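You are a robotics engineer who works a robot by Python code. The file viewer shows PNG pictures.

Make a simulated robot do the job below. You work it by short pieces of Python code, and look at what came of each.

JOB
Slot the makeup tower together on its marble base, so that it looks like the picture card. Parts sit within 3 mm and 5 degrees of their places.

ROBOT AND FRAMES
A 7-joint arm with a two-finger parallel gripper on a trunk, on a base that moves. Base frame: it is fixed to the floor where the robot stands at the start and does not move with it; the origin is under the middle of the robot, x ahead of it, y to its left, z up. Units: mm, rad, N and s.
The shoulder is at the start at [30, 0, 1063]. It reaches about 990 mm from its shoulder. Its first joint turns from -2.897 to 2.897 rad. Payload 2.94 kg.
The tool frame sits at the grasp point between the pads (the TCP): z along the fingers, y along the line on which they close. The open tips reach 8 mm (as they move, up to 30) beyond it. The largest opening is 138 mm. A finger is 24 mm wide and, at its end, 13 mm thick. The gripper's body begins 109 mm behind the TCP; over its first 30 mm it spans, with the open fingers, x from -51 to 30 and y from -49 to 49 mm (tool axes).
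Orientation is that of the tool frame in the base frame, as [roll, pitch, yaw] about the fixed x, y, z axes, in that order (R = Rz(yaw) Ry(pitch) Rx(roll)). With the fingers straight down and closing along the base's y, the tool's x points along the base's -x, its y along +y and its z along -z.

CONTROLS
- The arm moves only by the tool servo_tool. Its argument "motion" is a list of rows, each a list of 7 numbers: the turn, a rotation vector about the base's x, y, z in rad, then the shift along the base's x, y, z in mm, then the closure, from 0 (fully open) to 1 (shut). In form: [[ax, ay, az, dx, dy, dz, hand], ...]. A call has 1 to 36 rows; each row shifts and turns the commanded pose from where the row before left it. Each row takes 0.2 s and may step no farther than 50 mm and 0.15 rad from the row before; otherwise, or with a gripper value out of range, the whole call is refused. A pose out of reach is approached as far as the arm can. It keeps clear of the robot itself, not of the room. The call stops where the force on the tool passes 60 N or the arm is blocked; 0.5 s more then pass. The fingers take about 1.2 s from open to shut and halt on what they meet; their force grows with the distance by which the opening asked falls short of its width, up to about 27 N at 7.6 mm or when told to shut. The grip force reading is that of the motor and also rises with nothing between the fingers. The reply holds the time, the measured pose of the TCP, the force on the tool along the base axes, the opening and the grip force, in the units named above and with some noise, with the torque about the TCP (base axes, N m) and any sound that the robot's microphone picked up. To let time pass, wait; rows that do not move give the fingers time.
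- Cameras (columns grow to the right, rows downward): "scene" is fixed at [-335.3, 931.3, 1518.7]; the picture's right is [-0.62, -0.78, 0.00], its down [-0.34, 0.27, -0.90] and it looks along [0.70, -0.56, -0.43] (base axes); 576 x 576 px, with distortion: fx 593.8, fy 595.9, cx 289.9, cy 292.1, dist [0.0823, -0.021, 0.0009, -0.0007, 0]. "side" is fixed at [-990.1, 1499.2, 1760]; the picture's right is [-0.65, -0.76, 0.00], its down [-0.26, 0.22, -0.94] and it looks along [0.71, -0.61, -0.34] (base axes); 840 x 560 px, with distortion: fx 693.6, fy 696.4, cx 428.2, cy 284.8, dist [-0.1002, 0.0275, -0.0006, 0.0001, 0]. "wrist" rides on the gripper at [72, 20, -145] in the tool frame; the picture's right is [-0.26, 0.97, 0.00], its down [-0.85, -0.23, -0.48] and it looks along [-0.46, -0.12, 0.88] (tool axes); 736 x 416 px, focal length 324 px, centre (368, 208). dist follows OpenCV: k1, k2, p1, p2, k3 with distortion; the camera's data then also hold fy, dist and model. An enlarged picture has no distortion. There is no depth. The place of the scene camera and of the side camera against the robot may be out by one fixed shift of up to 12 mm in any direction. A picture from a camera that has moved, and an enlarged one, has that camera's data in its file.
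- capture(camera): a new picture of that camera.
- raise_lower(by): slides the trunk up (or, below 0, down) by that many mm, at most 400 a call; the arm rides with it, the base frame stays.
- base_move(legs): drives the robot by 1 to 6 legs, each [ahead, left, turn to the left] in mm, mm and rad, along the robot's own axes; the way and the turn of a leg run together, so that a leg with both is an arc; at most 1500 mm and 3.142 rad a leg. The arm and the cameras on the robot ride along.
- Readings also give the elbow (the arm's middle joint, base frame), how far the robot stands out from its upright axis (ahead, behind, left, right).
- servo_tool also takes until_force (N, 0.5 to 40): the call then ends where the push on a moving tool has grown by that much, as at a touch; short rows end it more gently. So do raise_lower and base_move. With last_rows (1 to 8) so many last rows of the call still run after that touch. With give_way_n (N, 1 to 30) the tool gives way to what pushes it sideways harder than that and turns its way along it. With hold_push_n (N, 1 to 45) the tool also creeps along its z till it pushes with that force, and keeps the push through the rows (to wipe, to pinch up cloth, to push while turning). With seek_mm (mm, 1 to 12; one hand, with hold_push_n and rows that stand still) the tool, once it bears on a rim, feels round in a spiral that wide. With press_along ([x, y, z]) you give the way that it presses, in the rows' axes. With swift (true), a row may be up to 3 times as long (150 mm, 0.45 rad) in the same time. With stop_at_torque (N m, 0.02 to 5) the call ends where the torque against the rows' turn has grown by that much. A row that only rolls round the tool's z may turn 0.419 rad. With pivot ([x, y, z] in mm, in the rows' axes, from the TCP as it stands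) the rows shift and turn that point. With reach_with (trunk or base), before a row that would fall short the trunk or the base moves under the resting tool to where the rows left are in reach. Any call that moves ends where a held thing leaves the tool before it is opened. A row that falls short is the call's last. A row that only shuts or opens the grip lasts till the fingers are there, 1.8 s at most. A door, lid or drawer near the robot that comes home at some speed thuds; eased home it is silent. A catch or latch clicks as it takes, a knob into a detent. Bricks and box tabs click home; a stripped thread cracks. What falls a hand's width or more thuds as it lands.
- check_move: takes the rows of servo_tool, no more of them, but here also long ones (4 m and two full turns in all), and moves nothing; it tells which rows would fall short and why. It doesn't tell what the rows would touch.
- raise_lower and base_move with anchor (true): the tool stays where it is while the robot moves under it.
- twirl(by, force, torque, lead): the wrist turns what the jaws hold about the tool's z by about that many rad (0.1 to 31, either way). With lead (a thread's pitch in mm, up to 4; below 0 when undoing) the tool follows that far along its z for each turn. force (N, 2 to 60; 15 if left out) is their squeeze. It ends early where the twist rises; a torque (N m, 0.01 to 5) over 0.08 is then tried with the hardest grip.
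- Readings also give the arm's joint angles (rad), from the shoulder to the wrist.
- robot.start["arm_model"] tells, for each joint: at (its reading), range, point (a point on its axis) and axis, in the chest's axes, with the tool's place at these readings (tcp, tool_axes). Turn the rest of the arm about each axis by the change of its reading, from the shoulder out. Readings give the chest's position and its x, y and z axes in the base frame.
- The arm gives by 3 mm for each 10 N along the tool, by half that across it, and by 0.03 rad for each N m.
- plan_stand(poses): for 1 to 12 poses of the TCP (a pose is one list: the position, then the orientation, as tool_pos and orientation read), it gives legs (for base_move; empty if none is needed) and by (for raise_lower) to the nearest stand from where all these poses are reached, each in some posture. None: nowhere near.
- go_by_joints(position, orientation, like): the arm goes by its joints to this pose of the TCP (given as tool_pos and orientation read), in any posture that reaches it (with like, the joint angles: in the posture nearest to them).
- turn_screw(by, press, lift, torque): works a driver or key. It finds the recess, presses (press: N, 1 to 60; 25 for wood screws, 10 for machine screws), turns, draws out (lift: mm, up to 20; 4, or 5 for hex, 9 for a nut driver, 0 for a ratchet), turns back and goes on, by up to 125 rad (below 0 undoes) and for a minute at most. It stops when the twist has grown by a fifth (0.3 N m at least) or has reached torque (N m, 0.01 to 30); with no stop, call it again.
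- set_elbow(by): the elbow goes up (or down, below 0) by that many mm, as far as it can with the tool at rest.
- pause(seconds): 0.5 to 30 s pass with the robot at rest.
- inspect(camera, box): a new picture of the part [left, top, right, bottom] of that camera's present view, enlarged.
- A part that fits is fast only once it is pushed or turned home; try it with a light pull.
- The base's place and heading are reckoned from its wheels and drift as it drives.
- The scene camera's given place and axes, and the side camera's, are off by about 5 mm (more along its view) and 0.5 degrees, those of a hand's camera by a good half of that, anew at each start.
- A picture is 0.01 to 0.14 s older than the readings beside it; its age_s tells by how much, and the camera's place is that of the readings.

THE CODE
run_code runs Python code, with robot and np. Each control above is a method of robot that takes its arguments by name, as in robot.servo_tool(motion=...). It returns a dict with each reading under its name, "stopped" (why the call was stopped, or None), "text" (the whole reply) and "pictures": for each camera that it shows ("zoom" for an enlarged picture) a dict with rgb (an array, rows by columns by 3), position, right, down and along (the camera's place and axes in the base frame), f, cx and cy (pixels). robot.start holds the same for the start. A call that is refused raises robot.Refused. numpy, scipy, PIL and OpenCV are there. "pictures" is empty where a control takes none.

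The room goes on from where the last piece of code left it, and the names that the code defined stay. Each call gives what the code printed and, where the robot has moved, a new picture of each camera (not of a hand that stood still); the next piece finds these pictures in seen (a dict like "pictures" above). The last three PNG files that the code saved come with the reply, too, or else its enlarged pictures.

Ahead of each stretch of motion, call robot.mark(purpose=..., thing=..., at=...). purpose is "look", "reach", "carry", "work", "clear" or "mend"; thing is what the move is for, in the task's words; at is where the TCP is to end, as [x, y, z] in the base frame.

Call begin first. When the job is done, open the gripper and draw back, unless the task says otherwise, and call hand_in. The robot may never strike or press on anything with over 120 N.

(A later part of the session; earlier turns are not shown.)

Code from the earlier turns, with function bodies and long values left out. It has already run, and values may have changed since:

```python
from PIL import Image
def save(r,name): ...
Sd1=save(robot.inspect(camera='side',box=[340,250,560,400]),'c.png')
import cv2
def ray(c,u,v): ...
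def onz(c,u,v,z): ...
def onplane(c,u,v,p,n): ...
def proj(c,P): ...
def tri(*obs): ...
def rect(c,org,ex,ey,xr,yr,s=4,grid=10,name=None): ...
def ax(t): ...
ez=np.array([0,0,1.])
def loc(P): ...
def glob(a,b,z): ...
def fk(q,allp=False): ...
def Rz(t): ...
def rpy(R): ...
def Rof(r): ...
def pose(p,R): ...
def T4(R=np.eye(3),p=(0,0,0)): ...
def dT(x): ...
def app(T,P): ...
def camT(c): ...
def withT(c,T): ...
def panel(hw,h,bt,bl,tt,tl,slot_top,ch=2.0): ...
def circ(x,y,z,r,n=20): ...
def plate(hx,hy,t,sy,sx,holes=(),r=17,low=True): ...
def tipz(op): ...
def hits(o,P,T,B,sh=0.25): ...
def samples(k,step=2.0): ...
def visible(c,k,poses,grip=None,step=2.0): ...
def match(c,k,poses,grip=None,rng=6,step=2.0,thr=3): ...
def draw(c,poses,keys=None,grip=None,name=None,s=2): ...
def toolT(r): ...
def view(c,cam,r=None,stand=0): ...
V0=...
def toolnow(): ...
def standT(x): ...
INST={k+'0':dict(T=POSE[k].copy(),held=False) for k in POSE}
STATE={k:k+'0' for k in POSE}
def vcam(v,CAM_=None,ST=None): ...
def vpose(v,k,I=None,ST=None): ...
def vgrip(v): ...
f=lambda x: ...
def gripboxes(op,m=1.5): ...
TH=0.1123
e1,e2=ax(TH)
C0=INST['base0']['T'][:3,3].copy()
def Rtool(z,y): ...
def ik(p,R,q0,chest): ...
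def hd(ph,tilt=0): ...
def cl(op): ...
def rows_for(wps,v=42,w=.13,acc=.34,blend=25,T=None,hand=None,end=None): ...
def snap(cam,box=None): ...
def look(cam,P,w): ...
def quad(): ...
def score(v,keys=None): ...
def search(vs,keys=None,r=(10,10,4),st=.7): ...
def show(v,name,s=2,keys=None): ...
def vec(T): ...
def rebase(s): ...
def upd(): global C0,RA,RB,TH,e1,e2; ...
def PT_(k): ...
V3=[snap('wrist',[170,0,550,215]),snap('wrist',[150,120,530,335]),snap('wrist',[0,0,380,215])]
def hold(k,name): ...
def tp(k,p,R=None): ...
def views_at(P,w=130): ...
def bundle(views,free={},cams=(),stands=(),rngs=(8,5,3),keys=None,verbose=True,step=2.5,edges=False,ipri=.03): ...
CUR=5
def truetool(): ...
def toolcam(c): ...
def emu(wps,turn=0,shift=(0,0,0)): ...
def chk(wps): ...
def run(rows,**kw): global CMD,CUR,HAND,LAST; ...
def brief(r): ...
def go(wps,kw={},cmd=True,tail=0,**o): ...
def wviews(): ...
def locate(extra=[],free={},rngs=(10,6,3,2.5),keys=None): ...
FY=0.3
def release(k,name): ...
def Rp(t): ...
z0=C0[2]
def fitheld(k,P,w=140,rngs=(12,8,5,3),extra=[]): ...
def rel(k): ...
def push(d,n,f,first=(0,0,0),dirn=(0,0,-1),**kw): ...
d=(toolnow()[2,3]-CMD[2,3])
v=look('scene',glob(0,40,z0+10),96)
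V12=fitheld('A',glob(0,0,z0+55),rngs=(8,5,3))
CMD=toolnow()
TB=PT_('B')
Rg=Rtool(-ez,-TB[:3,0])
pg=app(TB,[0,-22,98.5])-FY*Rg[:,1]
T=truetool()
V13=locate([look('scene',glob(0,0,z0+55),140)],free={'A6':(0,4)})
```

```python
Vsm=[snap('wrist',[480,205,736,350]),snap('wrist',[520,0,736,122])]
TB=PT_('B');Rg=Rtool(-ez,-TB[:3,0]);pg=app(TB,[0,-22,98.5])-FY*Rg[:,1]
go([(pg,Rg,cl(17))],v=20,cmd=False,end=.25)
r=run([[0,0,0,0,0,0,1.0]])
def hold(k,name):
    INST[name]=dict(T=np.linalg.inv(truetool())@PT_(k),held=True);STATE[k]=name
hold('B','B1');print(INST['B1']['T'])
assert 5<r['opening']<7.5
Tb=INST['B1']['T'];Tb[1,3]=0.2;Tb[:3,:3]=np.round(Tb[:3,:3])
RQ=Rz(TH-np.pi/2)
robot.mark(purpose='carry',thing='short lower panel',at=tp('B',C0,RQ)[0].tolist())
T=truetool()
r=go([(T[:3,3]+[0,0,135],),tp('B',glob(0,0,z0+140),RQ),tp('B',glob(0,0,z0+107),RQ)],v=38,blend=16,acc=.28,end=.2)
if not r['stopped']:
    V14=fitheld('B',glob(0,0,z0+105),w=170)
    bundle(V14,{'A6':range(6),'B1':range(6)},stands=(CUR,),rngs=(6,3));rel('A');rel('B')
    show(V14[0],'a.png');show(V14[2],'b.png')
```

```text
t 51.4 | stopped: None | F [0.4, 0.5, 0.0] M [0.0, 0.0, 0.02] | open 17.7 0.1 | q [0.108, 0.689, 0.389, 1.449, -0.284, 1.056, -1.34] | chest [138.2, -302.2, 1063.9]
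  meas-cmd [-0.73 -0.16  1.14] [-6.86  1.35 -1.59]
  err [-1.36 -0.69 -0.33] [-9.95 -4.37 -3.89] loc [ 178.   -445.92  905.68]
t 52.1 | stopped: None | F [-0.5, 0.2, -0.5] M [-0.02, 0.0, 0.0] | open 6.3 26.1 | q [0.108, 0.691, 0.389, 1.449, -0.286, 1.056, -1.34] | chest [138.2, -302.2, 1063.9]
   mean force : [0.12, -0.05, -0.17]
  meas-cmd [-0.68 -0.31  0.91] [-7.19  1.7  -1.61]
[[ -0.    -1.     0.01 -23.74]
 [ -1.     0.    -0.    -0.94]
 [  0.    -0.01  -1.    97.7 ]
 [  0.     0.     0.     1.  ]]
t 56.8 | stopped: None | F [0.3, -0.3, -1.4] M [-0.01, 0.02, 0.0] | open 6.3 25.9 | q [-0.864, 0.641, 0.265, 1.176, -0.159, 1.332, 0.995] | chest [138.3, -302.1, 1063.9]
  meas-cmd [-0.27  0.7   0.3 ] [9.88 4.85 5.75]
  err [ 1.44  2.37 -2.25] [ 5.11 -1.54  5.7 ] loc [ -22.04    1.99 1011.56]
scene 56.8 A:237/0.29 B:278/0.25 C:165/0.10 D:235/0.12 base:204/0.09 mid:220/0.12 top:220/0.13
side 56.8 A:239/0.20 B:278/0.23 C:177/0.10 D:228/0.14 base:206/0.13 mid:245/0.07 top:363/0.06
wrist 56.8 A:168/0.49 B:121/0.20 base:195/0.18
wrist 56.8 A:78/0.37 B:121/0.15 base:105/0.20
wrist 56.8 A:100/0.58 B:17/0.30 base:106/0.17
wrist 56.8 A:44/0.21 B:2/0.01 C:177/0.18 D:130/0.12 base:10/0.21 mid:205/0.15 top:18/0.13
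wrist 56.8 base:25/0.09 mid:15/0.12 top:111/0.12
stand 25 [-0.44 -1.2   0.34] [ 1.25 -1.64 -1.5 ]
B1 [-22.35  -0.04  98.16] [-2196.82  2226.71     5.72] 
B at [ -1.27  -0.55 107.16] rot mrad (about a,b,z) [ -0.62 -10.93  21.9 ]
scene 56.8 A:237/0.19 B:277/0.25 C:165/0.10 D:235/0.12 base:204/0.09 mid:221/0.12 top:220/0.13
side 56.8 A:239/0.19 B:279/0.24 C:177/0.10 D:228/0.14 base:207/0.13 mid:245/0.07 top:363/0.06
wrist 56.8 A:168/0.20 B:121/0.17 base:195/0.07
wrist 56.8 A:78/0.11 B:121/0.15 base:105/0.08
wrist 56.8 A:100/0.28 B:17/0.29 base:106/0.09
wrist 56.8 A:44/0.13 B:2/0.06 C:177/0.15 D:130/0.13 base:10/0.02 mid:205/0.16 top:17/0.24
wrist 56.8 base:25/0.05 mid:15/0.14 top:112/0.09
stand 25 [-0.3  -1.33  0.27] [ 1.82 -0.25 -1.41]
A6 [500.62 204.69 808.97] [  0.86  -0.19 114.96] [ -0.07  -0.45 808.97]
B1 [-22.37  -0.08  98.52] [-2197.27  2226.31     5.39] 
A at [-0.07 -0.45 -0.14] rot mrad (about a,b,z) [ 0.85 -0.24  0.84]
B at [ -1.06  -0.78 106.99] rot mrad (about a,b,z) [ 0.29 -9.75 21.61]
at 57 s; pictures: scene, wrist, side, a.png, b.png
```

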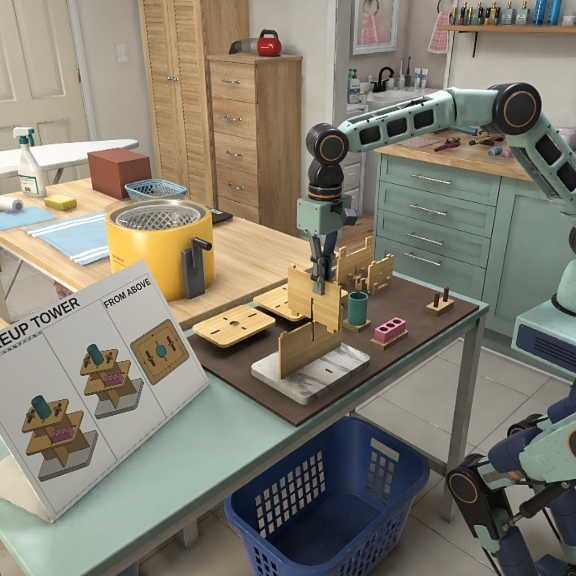

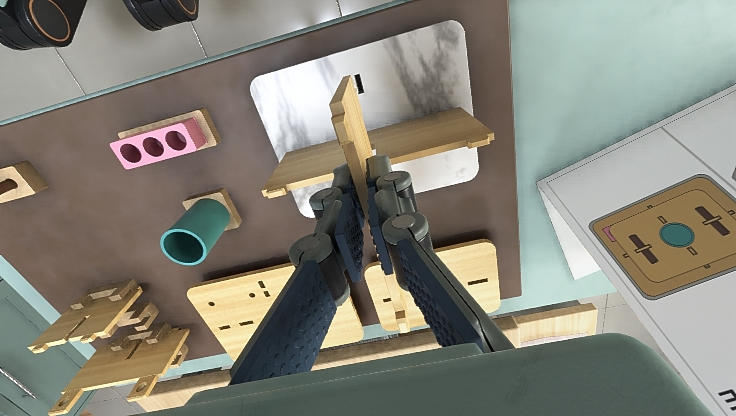

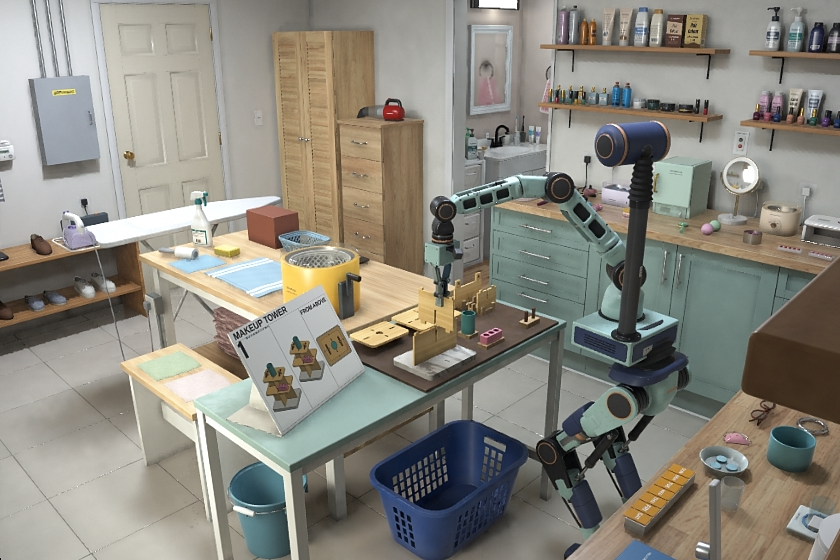

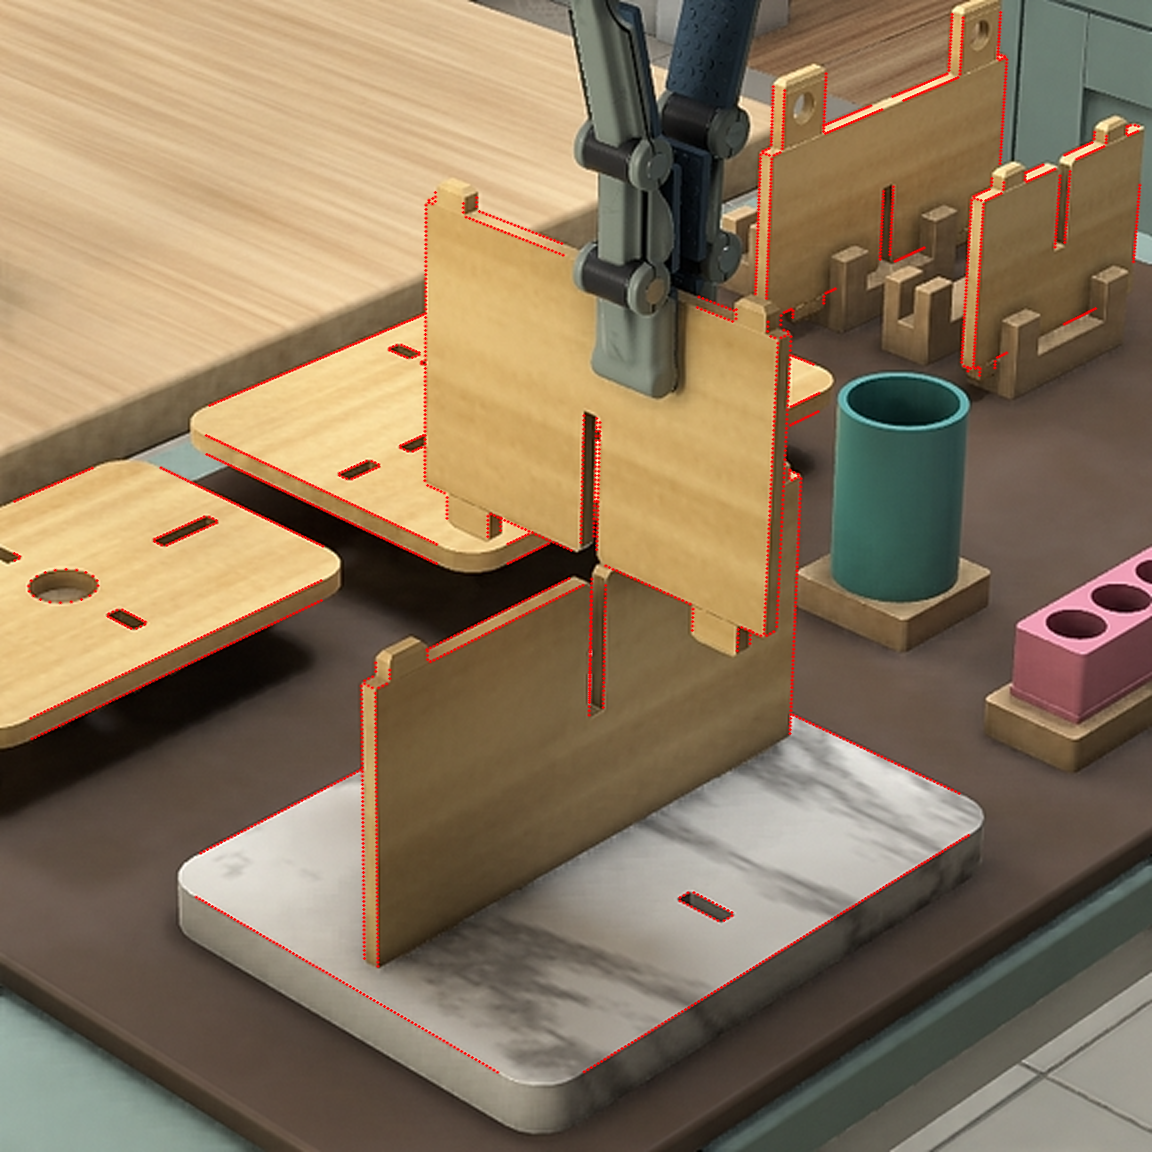

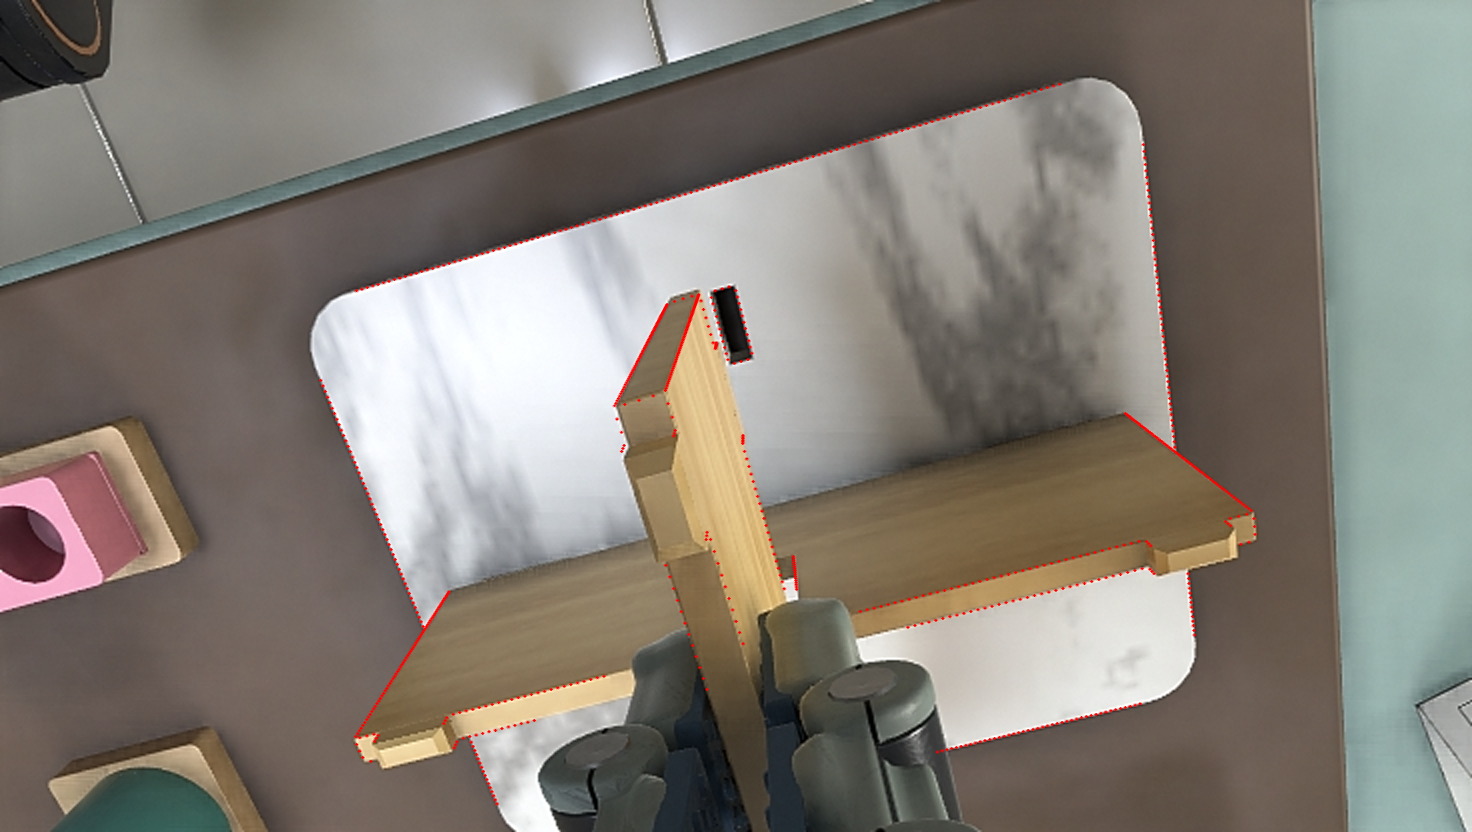

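```python
Vsm+=[snap('wrist',[80,90,260,192]),snap('wrist',[110,175,290,277])]
Vcard=snap('wrist',[500,170,736,303])
robot.mark(purpose='work',thing='short lower panel',at=tp('B',C0,RQ)[0].tolist())
def slide(k,R,pts,f=8,v=5,cmd=False):
    wps=[tp(k,p,R) for p in pts]
    return go(wps,v=v,w=.012,acc=.6,blend=0,cmd=cmd,kw=dict(until_force=f))
r=slide('B',RQ,[glob(0,-.3,z0+103),glob(0,-.2,z0+15)])
V15=fitheld('B',glob(0,0,z0+60),w=140,rngs=(8,5,3))
show(V15[0],'a.png');
```

```text
t 61.3 | stopped: None | F [-0.1, 0.6, 0.2] M [-0.01, 0.01, 0.01] | open 6.3 25.8 | q [-0.867, 0.726, 0.243, 1.292, -0.166, 1.145, 1.03] | chest [138.2, -302.1, 1063.9]
  meas-cmd [0.16 0.78 2.43] [ 3.26  5.02 -4.58]
  err [0.46 0.24 2.13] [ -6.78   0.47 -10.2 ] loc [-21.19  -0.83 924.92]
scene 61.3 A:188/0.83 B:201/0.21 C:56/0.11 D:46/0.34 base:199/0.09 mid:279/0.08 top:151/0.10
side 61.3 A:189/0.64 B:197/0.28 C:177/0.16 D:142/0.13 base:207/0.10 mid:269/0.05 top:354/0.08
wrist 61.3 A:95/0.33 B:121/0.16 base:142/0.26
wrist 61.3 A:17/0.33 B:121/0.18 base:84/0.31
wrist 61.3 A:84/0.41 B:17/0.32 base:68/0.24
wrist 61.3 A:62/0.71 B:2/0.20 C:55/0.22 base:12/0.96 mid:76/0.12
wrist 61.3 A:47/0.62 base:25/0.24 top:23/0.15
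stand 26 [-0.69 -0.87 -0.06] [ 1.57 -4.56 -0.52]
B1 [-22.11   0.2   97.55] [-2199.16  2229.02     6.3 ] 
B at [-0.31 -0.2  17.27] rot mrad (about a,b,z) [-5.48 -0.33 -8.98]
at 61 s; pictures: scene, wrist, side, a.png
```

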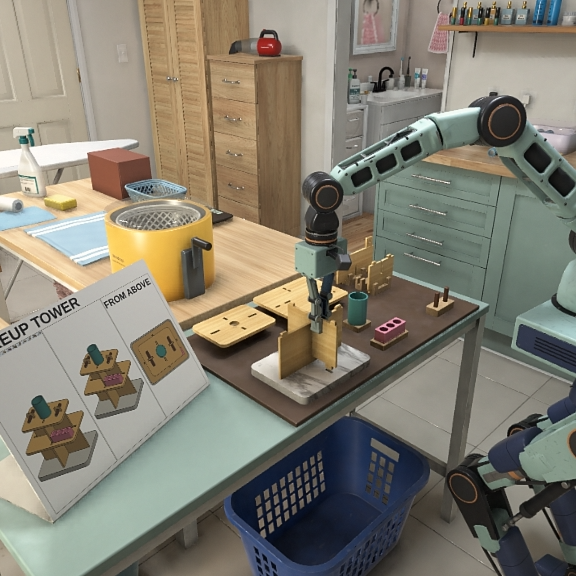

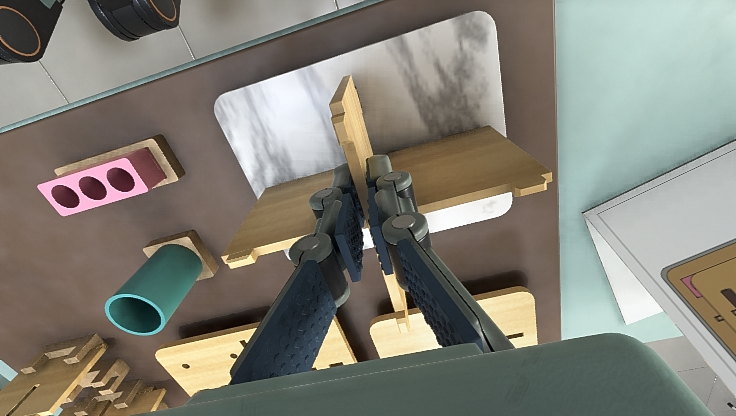

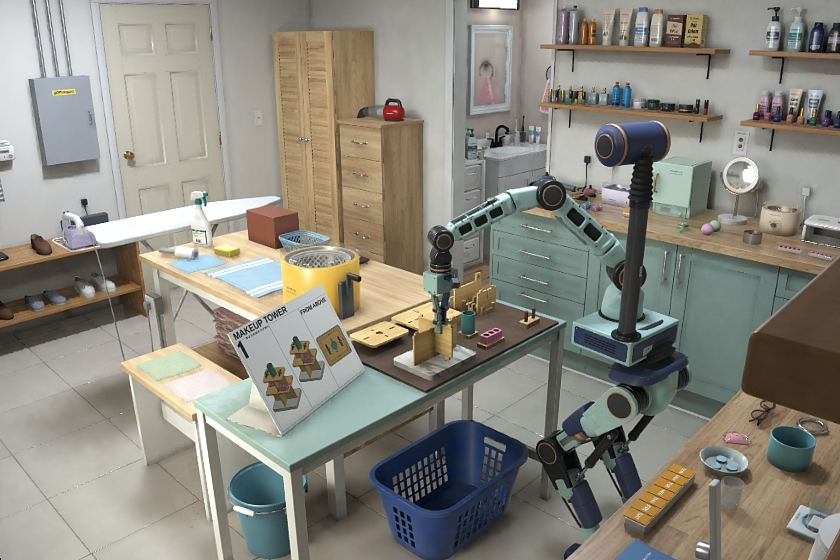

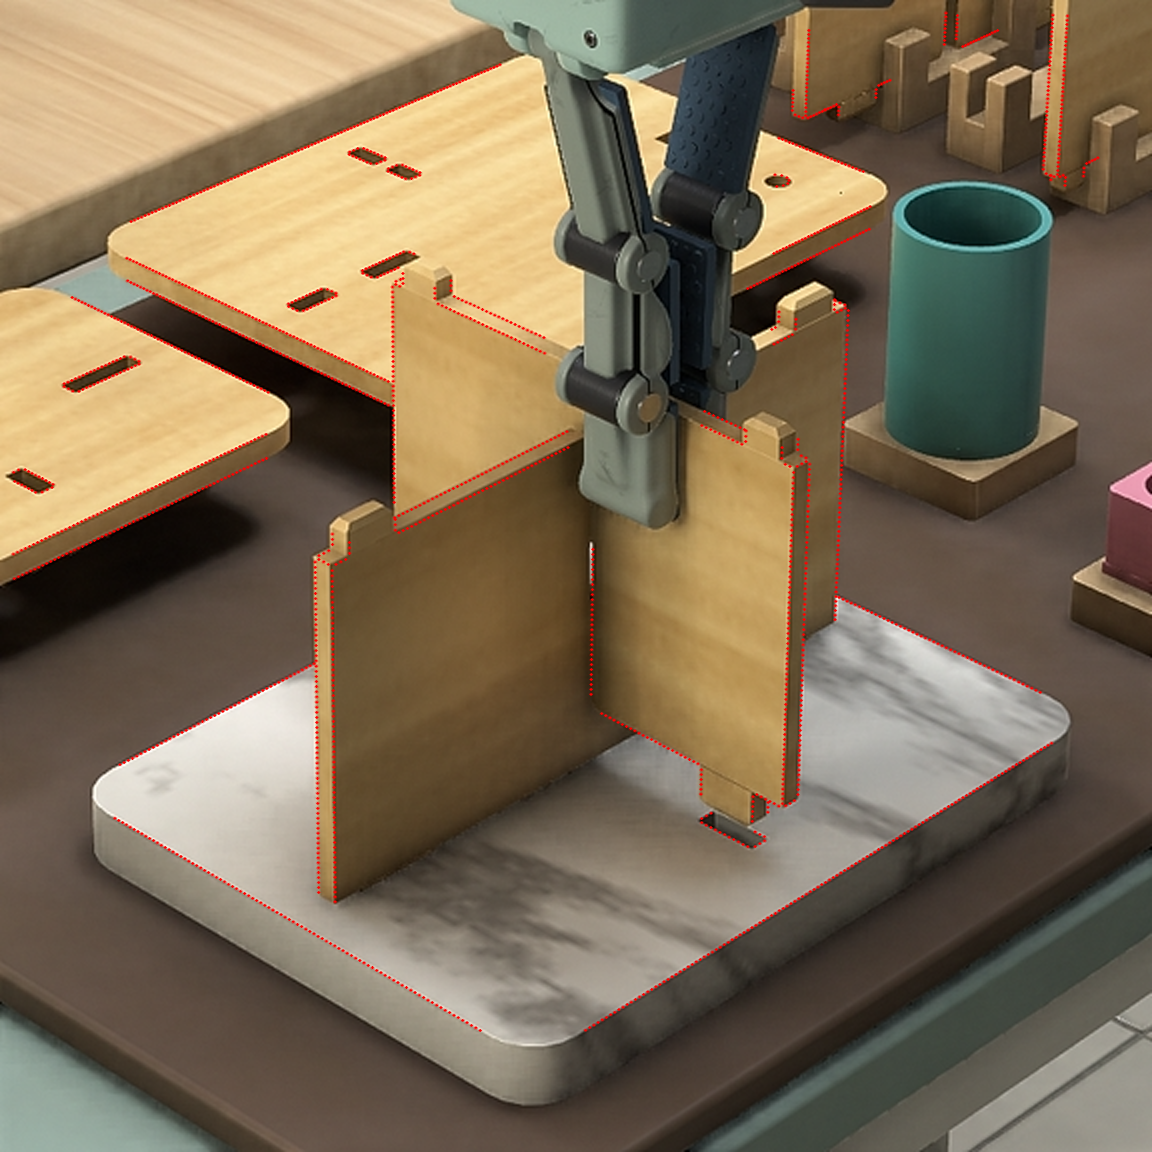

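```python
rows=[[0,0,.004 if i==0 else 0,0,0,-d,1] for i,d in enumerate([3,3,3,3.5,3.5,3,2])]
r=run(rows,until_force=15)
V16=fitheld('B',glob(0,0,z0+60),w=140,rngs=(8,5,3))
bundle(V16,{'A6':range(6),'B1':range(6)},stands=(CUR,),rngs=(4,3),verbose=False);rel('A');rel('B')
show(V16[0],'a.png');
```

```text
t 62.9 | stopped: None | F [-0.7, 0.8, 8.2] M [-0.02, 0.25, 0.17] | open 6.3 25.9 | q [-0.845, 0.749, 0.274, 1.311, -0.192, 1.108, 1.031] | chest [137.6, -302.1, 1063.2]
  meas-cmd [-0.3  -0.26  5.53] [7.62 7.12 2.75]
scene 62.9 A:188/0.74 B:184/0.23 C:56/0.11 D:33/0.39 base:191/0.09 mid:276/0.09 top:151/0.10
side 62.9 A:189/0.57 B:175/0.29 C:177/0.15 D:125/0.13 base:194/0.09 mid:274/0.05 top:354/0.09
wrist 62.9 A:56/0.38 B:108/0.13 base:139/0.33
wrist 62.9 A:10/0.34 B:108/0.13 base:81/0.37
wrist 62.9 A:61/0.87 B:12/0.29 base:65/0.31
wrist 62.9 A:62/0.45 B:2/0.00 C:39/0.32 base:13/0.62 mid:63/0.22
wrist 62.9 A:55/0.99 base:21/0.16 top:13/0.33
stand 27 [-0.32 -0.25  0.75] [ 1.72 -3.17  0.71]
B1 [-22.82   0.55  97.32] [-2191.02  2231.44    -8.4 ] 
B at [-0.13  0.37  0.53] rot mrad (about a,b,z) [ 3.18 -6.94  8.34]
A at [ 0.26 -0.53 -0.26] rot mrad (about a,b,z) [2.81 5.21 0.31]
B at [ 0.35 -0.28  0.19] rot mrad (about a,b,z) [ 0.58 -6.7   6.68]
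at 63 s; pictures: scene, wrist, side, a.png
```

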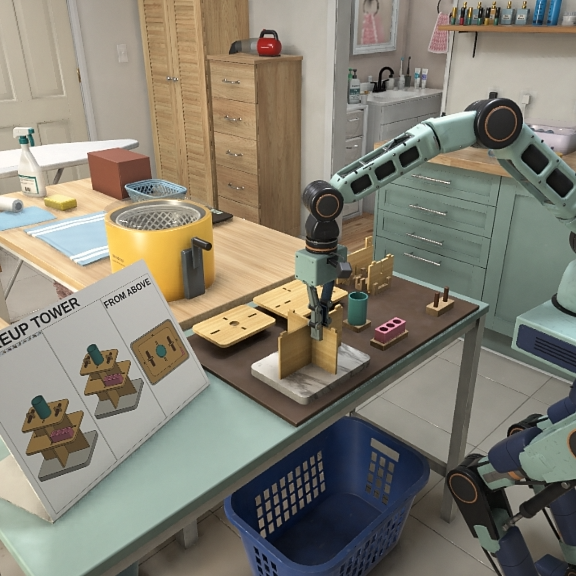

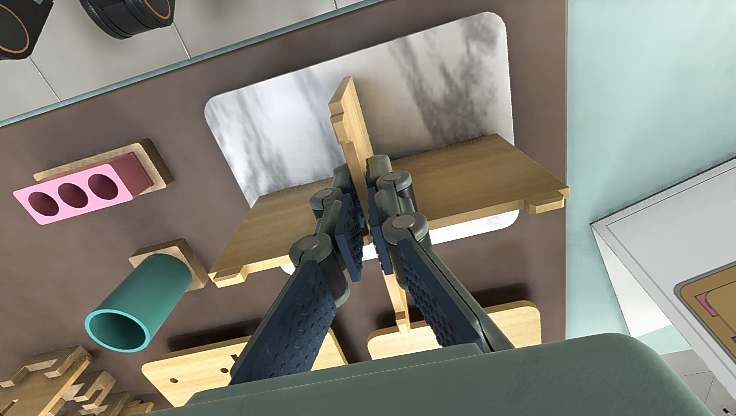

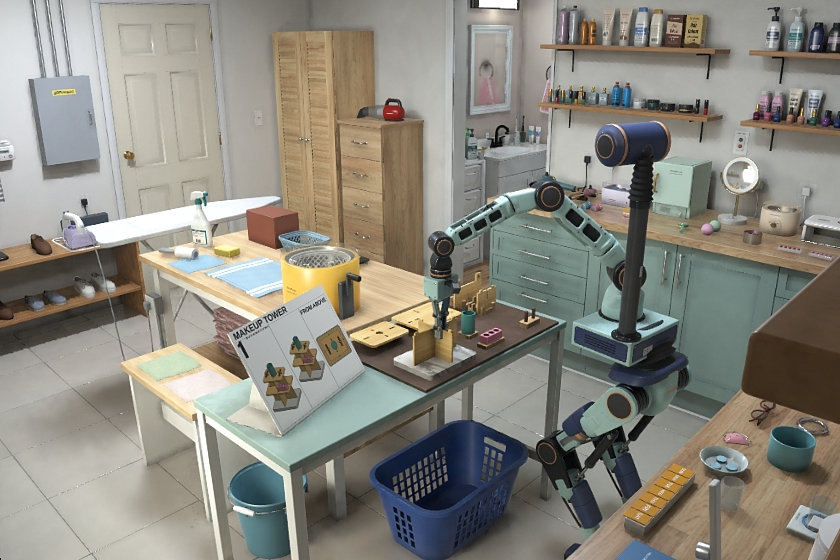

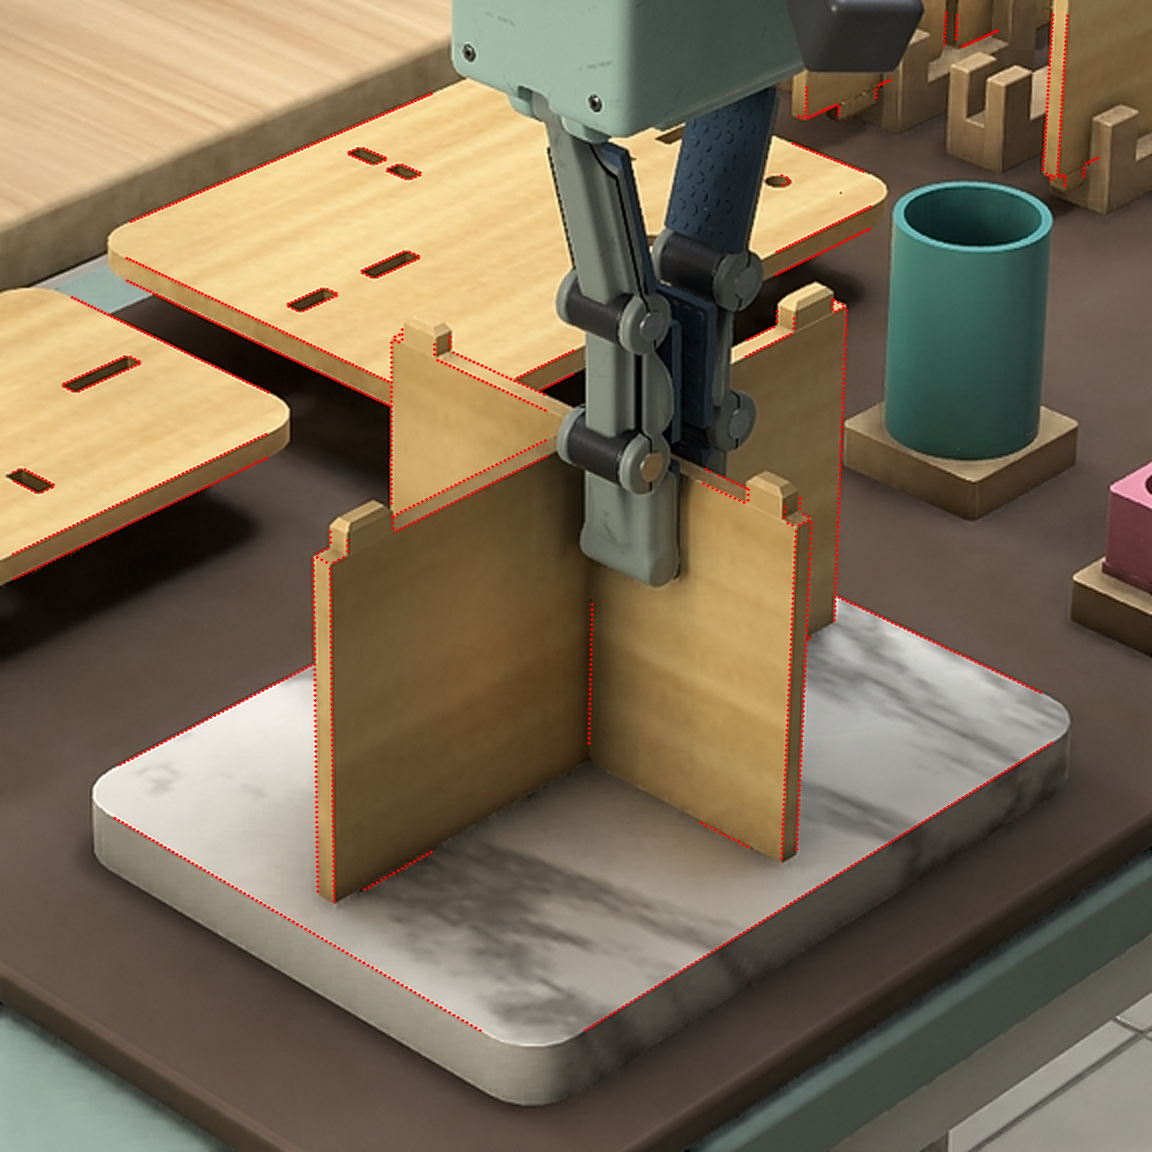

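```python
Sc_small=look('scene',glob(0,-220,840),96);Sc_pin=look('scene',glob(-53,-440,830),96)
im=np.vstack([np.hstack([Vsm[0]['c']['rgb'],Vsm[1]['c']['rgb']]),np.hstack([Vsm[2]['c']['rgb'],Vsm[3]['c']['rgb']])]);Image.fromarray(im).save('a.png')
Image.fromarray(np.hstack([Sc_small['c']['rgb'],Sc_pin['c']['rgb']])).save('b.png')
Image.fromarray(cv2.resize(Vcard['c']['rgb'],None,fx=2,fy=2,interpolation=cv2.INTER_CUBIC)).save('c.png')
```

```text
at 63 s; pictures: a.png, b.png, c.png
```

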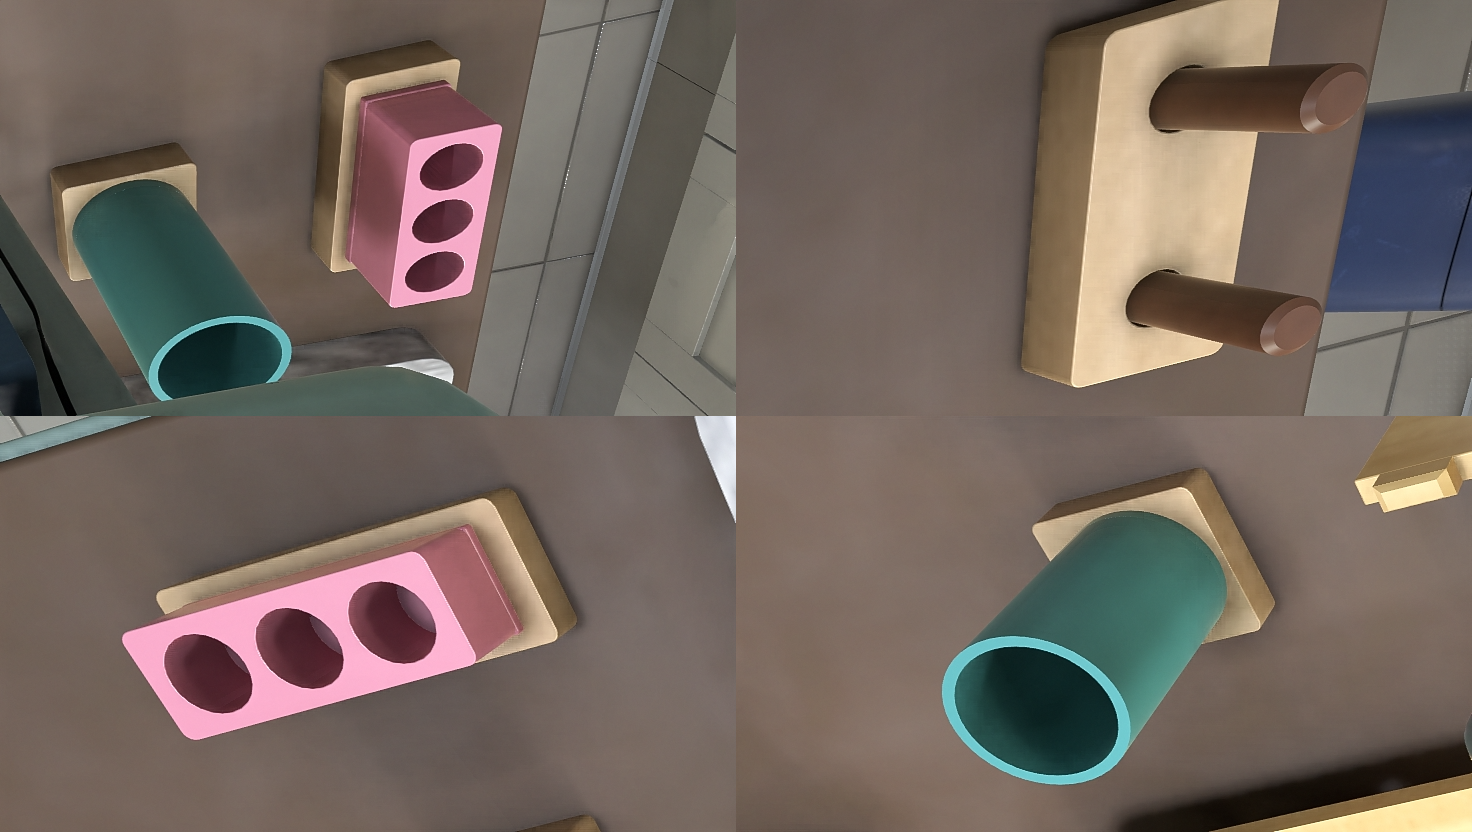

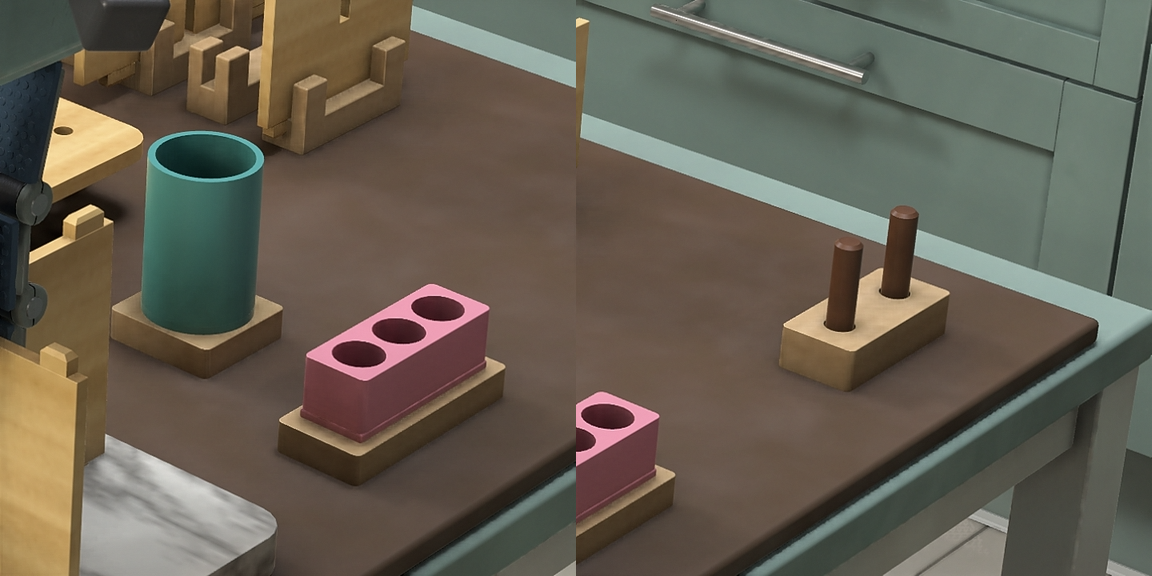

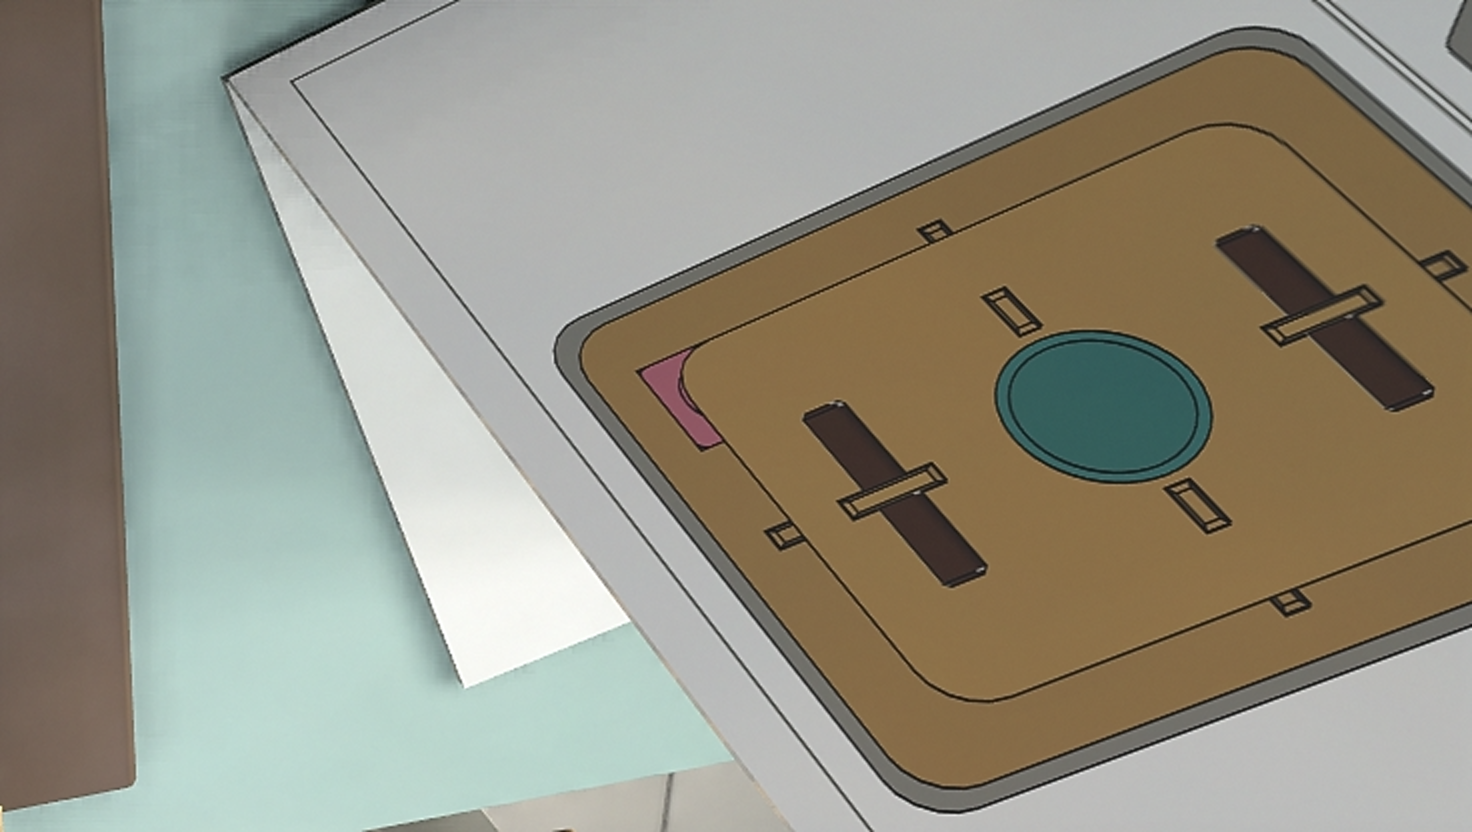

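```python
c0,c1,c2,c3=[vcam(v) for v in Vsm];cs=vcam(Sc_small);cp=vcam(Sc_pin)
def T3(n,*o):
    P,e=tri(*o);print(n,loc(P),e);return P
pk=[T3('pink',(cs,*a),(c2,b[0],b[1]-416),(c0,*d)) for a,b,d in(((359,354.5),(392.5,623),(434.5,272)),((398.5,331),(300,649),(442.5,221)),((436.5,308.5),(208.5,674),(451.5,166.5)))]
cup=T3('cup',(cs,206,156.5),(c3,1036.5-736,710.5-416))
p1=T3('pin1',(cp,848-576,244.5),(c1,1294-736,326));p2=T3('pin2',(cp,904-576,210),(c1,1337-736,97))
T3('pinblock top',(cp,784-576,325),(c1,1076-736,385));T3('pinblock low',(cp,780-576,360),(c1,1023-736,370))
T3('cup ped top',(cs,208,349),(c3,1190-736,488-416));T3('cup ped low',(cs,205,377),(c3,1204-736,468-416))
T3('pink ped top',(cs,358,458),(c2,491,499-416));T3('pink low',(cs,361,442),(c2,468,524-416))
src=np.float32([(1011.5,311.5),(1197.5,506),(892,490.5),(1322,315)]);dst=np.float32([(-34,0),(34,0),(0,-58),(0,58)])
H=cv2.getPerspectiveTransform(src,dst)
print(cv2.perspectiveTransform(np.float32([[(822,407),(968,580),(1236,231),(1414,403),(803,417),(845,404),(637,371),(702,451),(1104,407),(996,398)]]),H))
rect(c2,pk[1],-e2,e1,(-55,55),(-30,30),s=7,grid=5,name='t0.png');rect(c3,cup,-e2,e1,(-55,55),(-30,30),s=7,grid=5,name='t1.png');rect(c1,(p1+p2)/2,-e2,e1,(-55,55),(-15,15),s=7,grid=5,name='t2.png')
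Image.fromarray(np.vstack([np.array(Image.open(f't{i}.png')) for i in (0,1,2)])).save('a.png')
TD=PT_('D');rect(vcam(V3[0]),app(TD,[3,58,74]),e2,ez,(-25,25),(-10,35),s=12,grid=5,name='t0.png');rect(vcam(V0[0]),app(TD,[-3,58,74]),e2,ez,(-25,25),(-10,35),s=12,grid=5,name='t1.png')
Image.fromarray(np.hstack([np.array(Image.open(f't{i}.png')) for i in (0,1)])).save('b.png')
z=look('side',glob(180,-150,810),140)['c']['rgb'].astype(float);Image.fromarray((255*(z/255)**.45).astype(np.uint8)).save('c.png');Image.open('a.png').copy().save('a2.png')
```

```text
pink [ -49.39 -193.88  832.92] [0.45 0.79 1.23]
pink [ -49.37 -219.78  833.06] [0.33 0.76 1.09]
pink [ -49.44 -245.52  833.2 ] [0.03 0.89 0.9 ]
cup [  49.23 -219.45  875.63] [0.26 0.26]
pin1 [ -50.26 -415.73  850.63] [0.25 0.25]
pin2 [ -49.92 -459.94  851.73] [0.48 0.48]
pinblock top [ -33.37 -399.31  811.98] [0.43 0.43]
pinblock low [ -32.16 -400.17  794.09] [1. 1.]
cup ped top [  24.16 -193.57  806.25] [0.69 0.69]
cup ped low [  24.   -193.53  793.36] [0. 0.]
pink ped top [ -69.15 -170.74  804.3 ] [0.02 0.02]
pink low [ -64.94 -178.34  806.52] [0.17 0.17]
[[[-29.91 -57.8 ]
  [ 30.19 -58.01]
  [-30.13  58.82]
  [ 29.73  57.53]
  [-29.37 -63.81]
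  [-28.08 -52.24]
  [-62.61 -93.16]
  [-31.79 -92.76]
  [  0.76   0.23]
  [-12.9  -19.52]]]
at 63 s; pictures: b.png, c.png, a2.png
```

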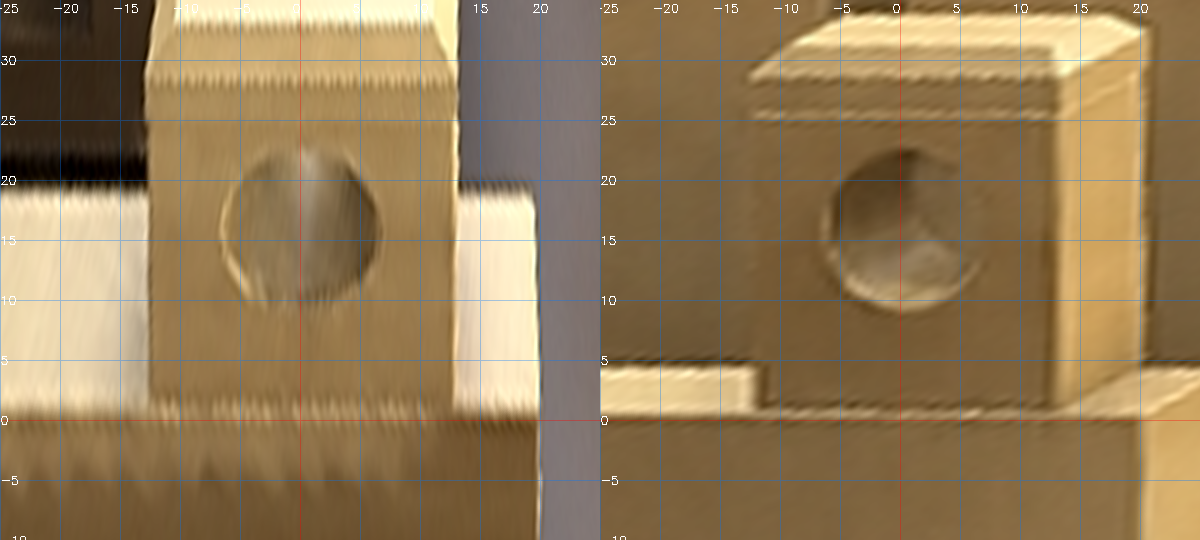

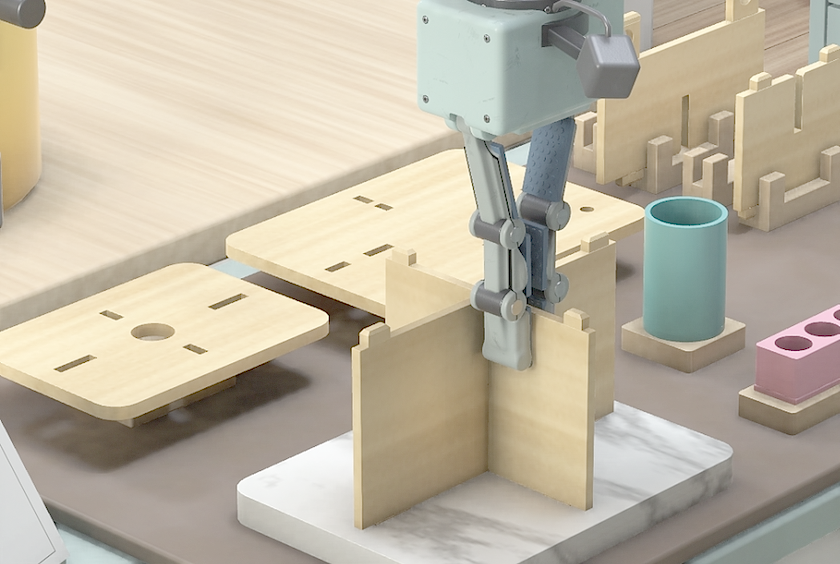

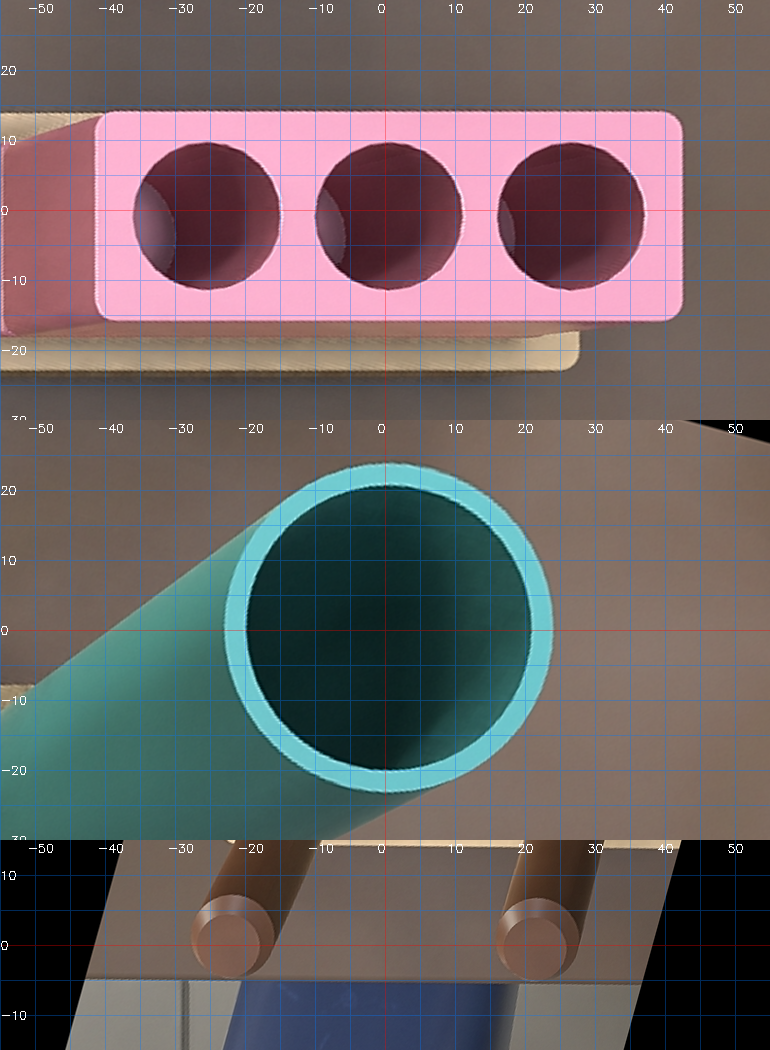

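```python
sv=look('side',glob(180,-150,810),140);c=vcam(sv);Tt=np.linalg.inv(PT_('top'))
for u,v_ in((134,427),(234,385),(172,411)):print(app(Tt,onz(c,u,v_,793)))
def gam(n):
    z=np.array(Image.open(n)).astype(float);return (255*(z/255)**.5).astype(np.uint8)
Tm=PT_('mid');print(loc(Tm[:3,3]),loc(PT_('top')[:3,3]))
pm=Tm[:3,3].copy();pm[2]=793
rect(vcam(V13[3]),pm,-e2,e1,(-20,130),(-110,60),s=5,name='t0.png')
wv=snap('wrist',[120,290,340,414])
rect(vcam(wv),pm,-e2,e1,(-20,130),(-110,60),s=5,name='t1.png')
Image.fromarray(np.hstack([gam('t0.png'),gam('t1.png')])).save('a.png')
Image.fromarray(look('side',glob(200,20,800),70)['c']['rgb']).save('t0.png');Image.fromarray(gam('t0.png')).save('b.png')
Image.fromarray(cv2.resize(Sd1['rgb'][180:380,180:480],None,fx=3,fy=3,interpolation=cv2.INTER_CUBIC)).save('t0.png');Image.fromarray(gam('t0.png')).save('c.png')
for n in 'abc': Image.open(n+'.png').copy().save(n+'2.png')
```

```text
[-25.86  39.56 -36.24]
[-26.25 -36.19 -36.24]
[-25.97  11.14 -36.24]
[ 214.93 -189.95  829.22] [224.95  29.99 829.24]
at 63 s; pictures: a2.png, b2.png, c2.png
```

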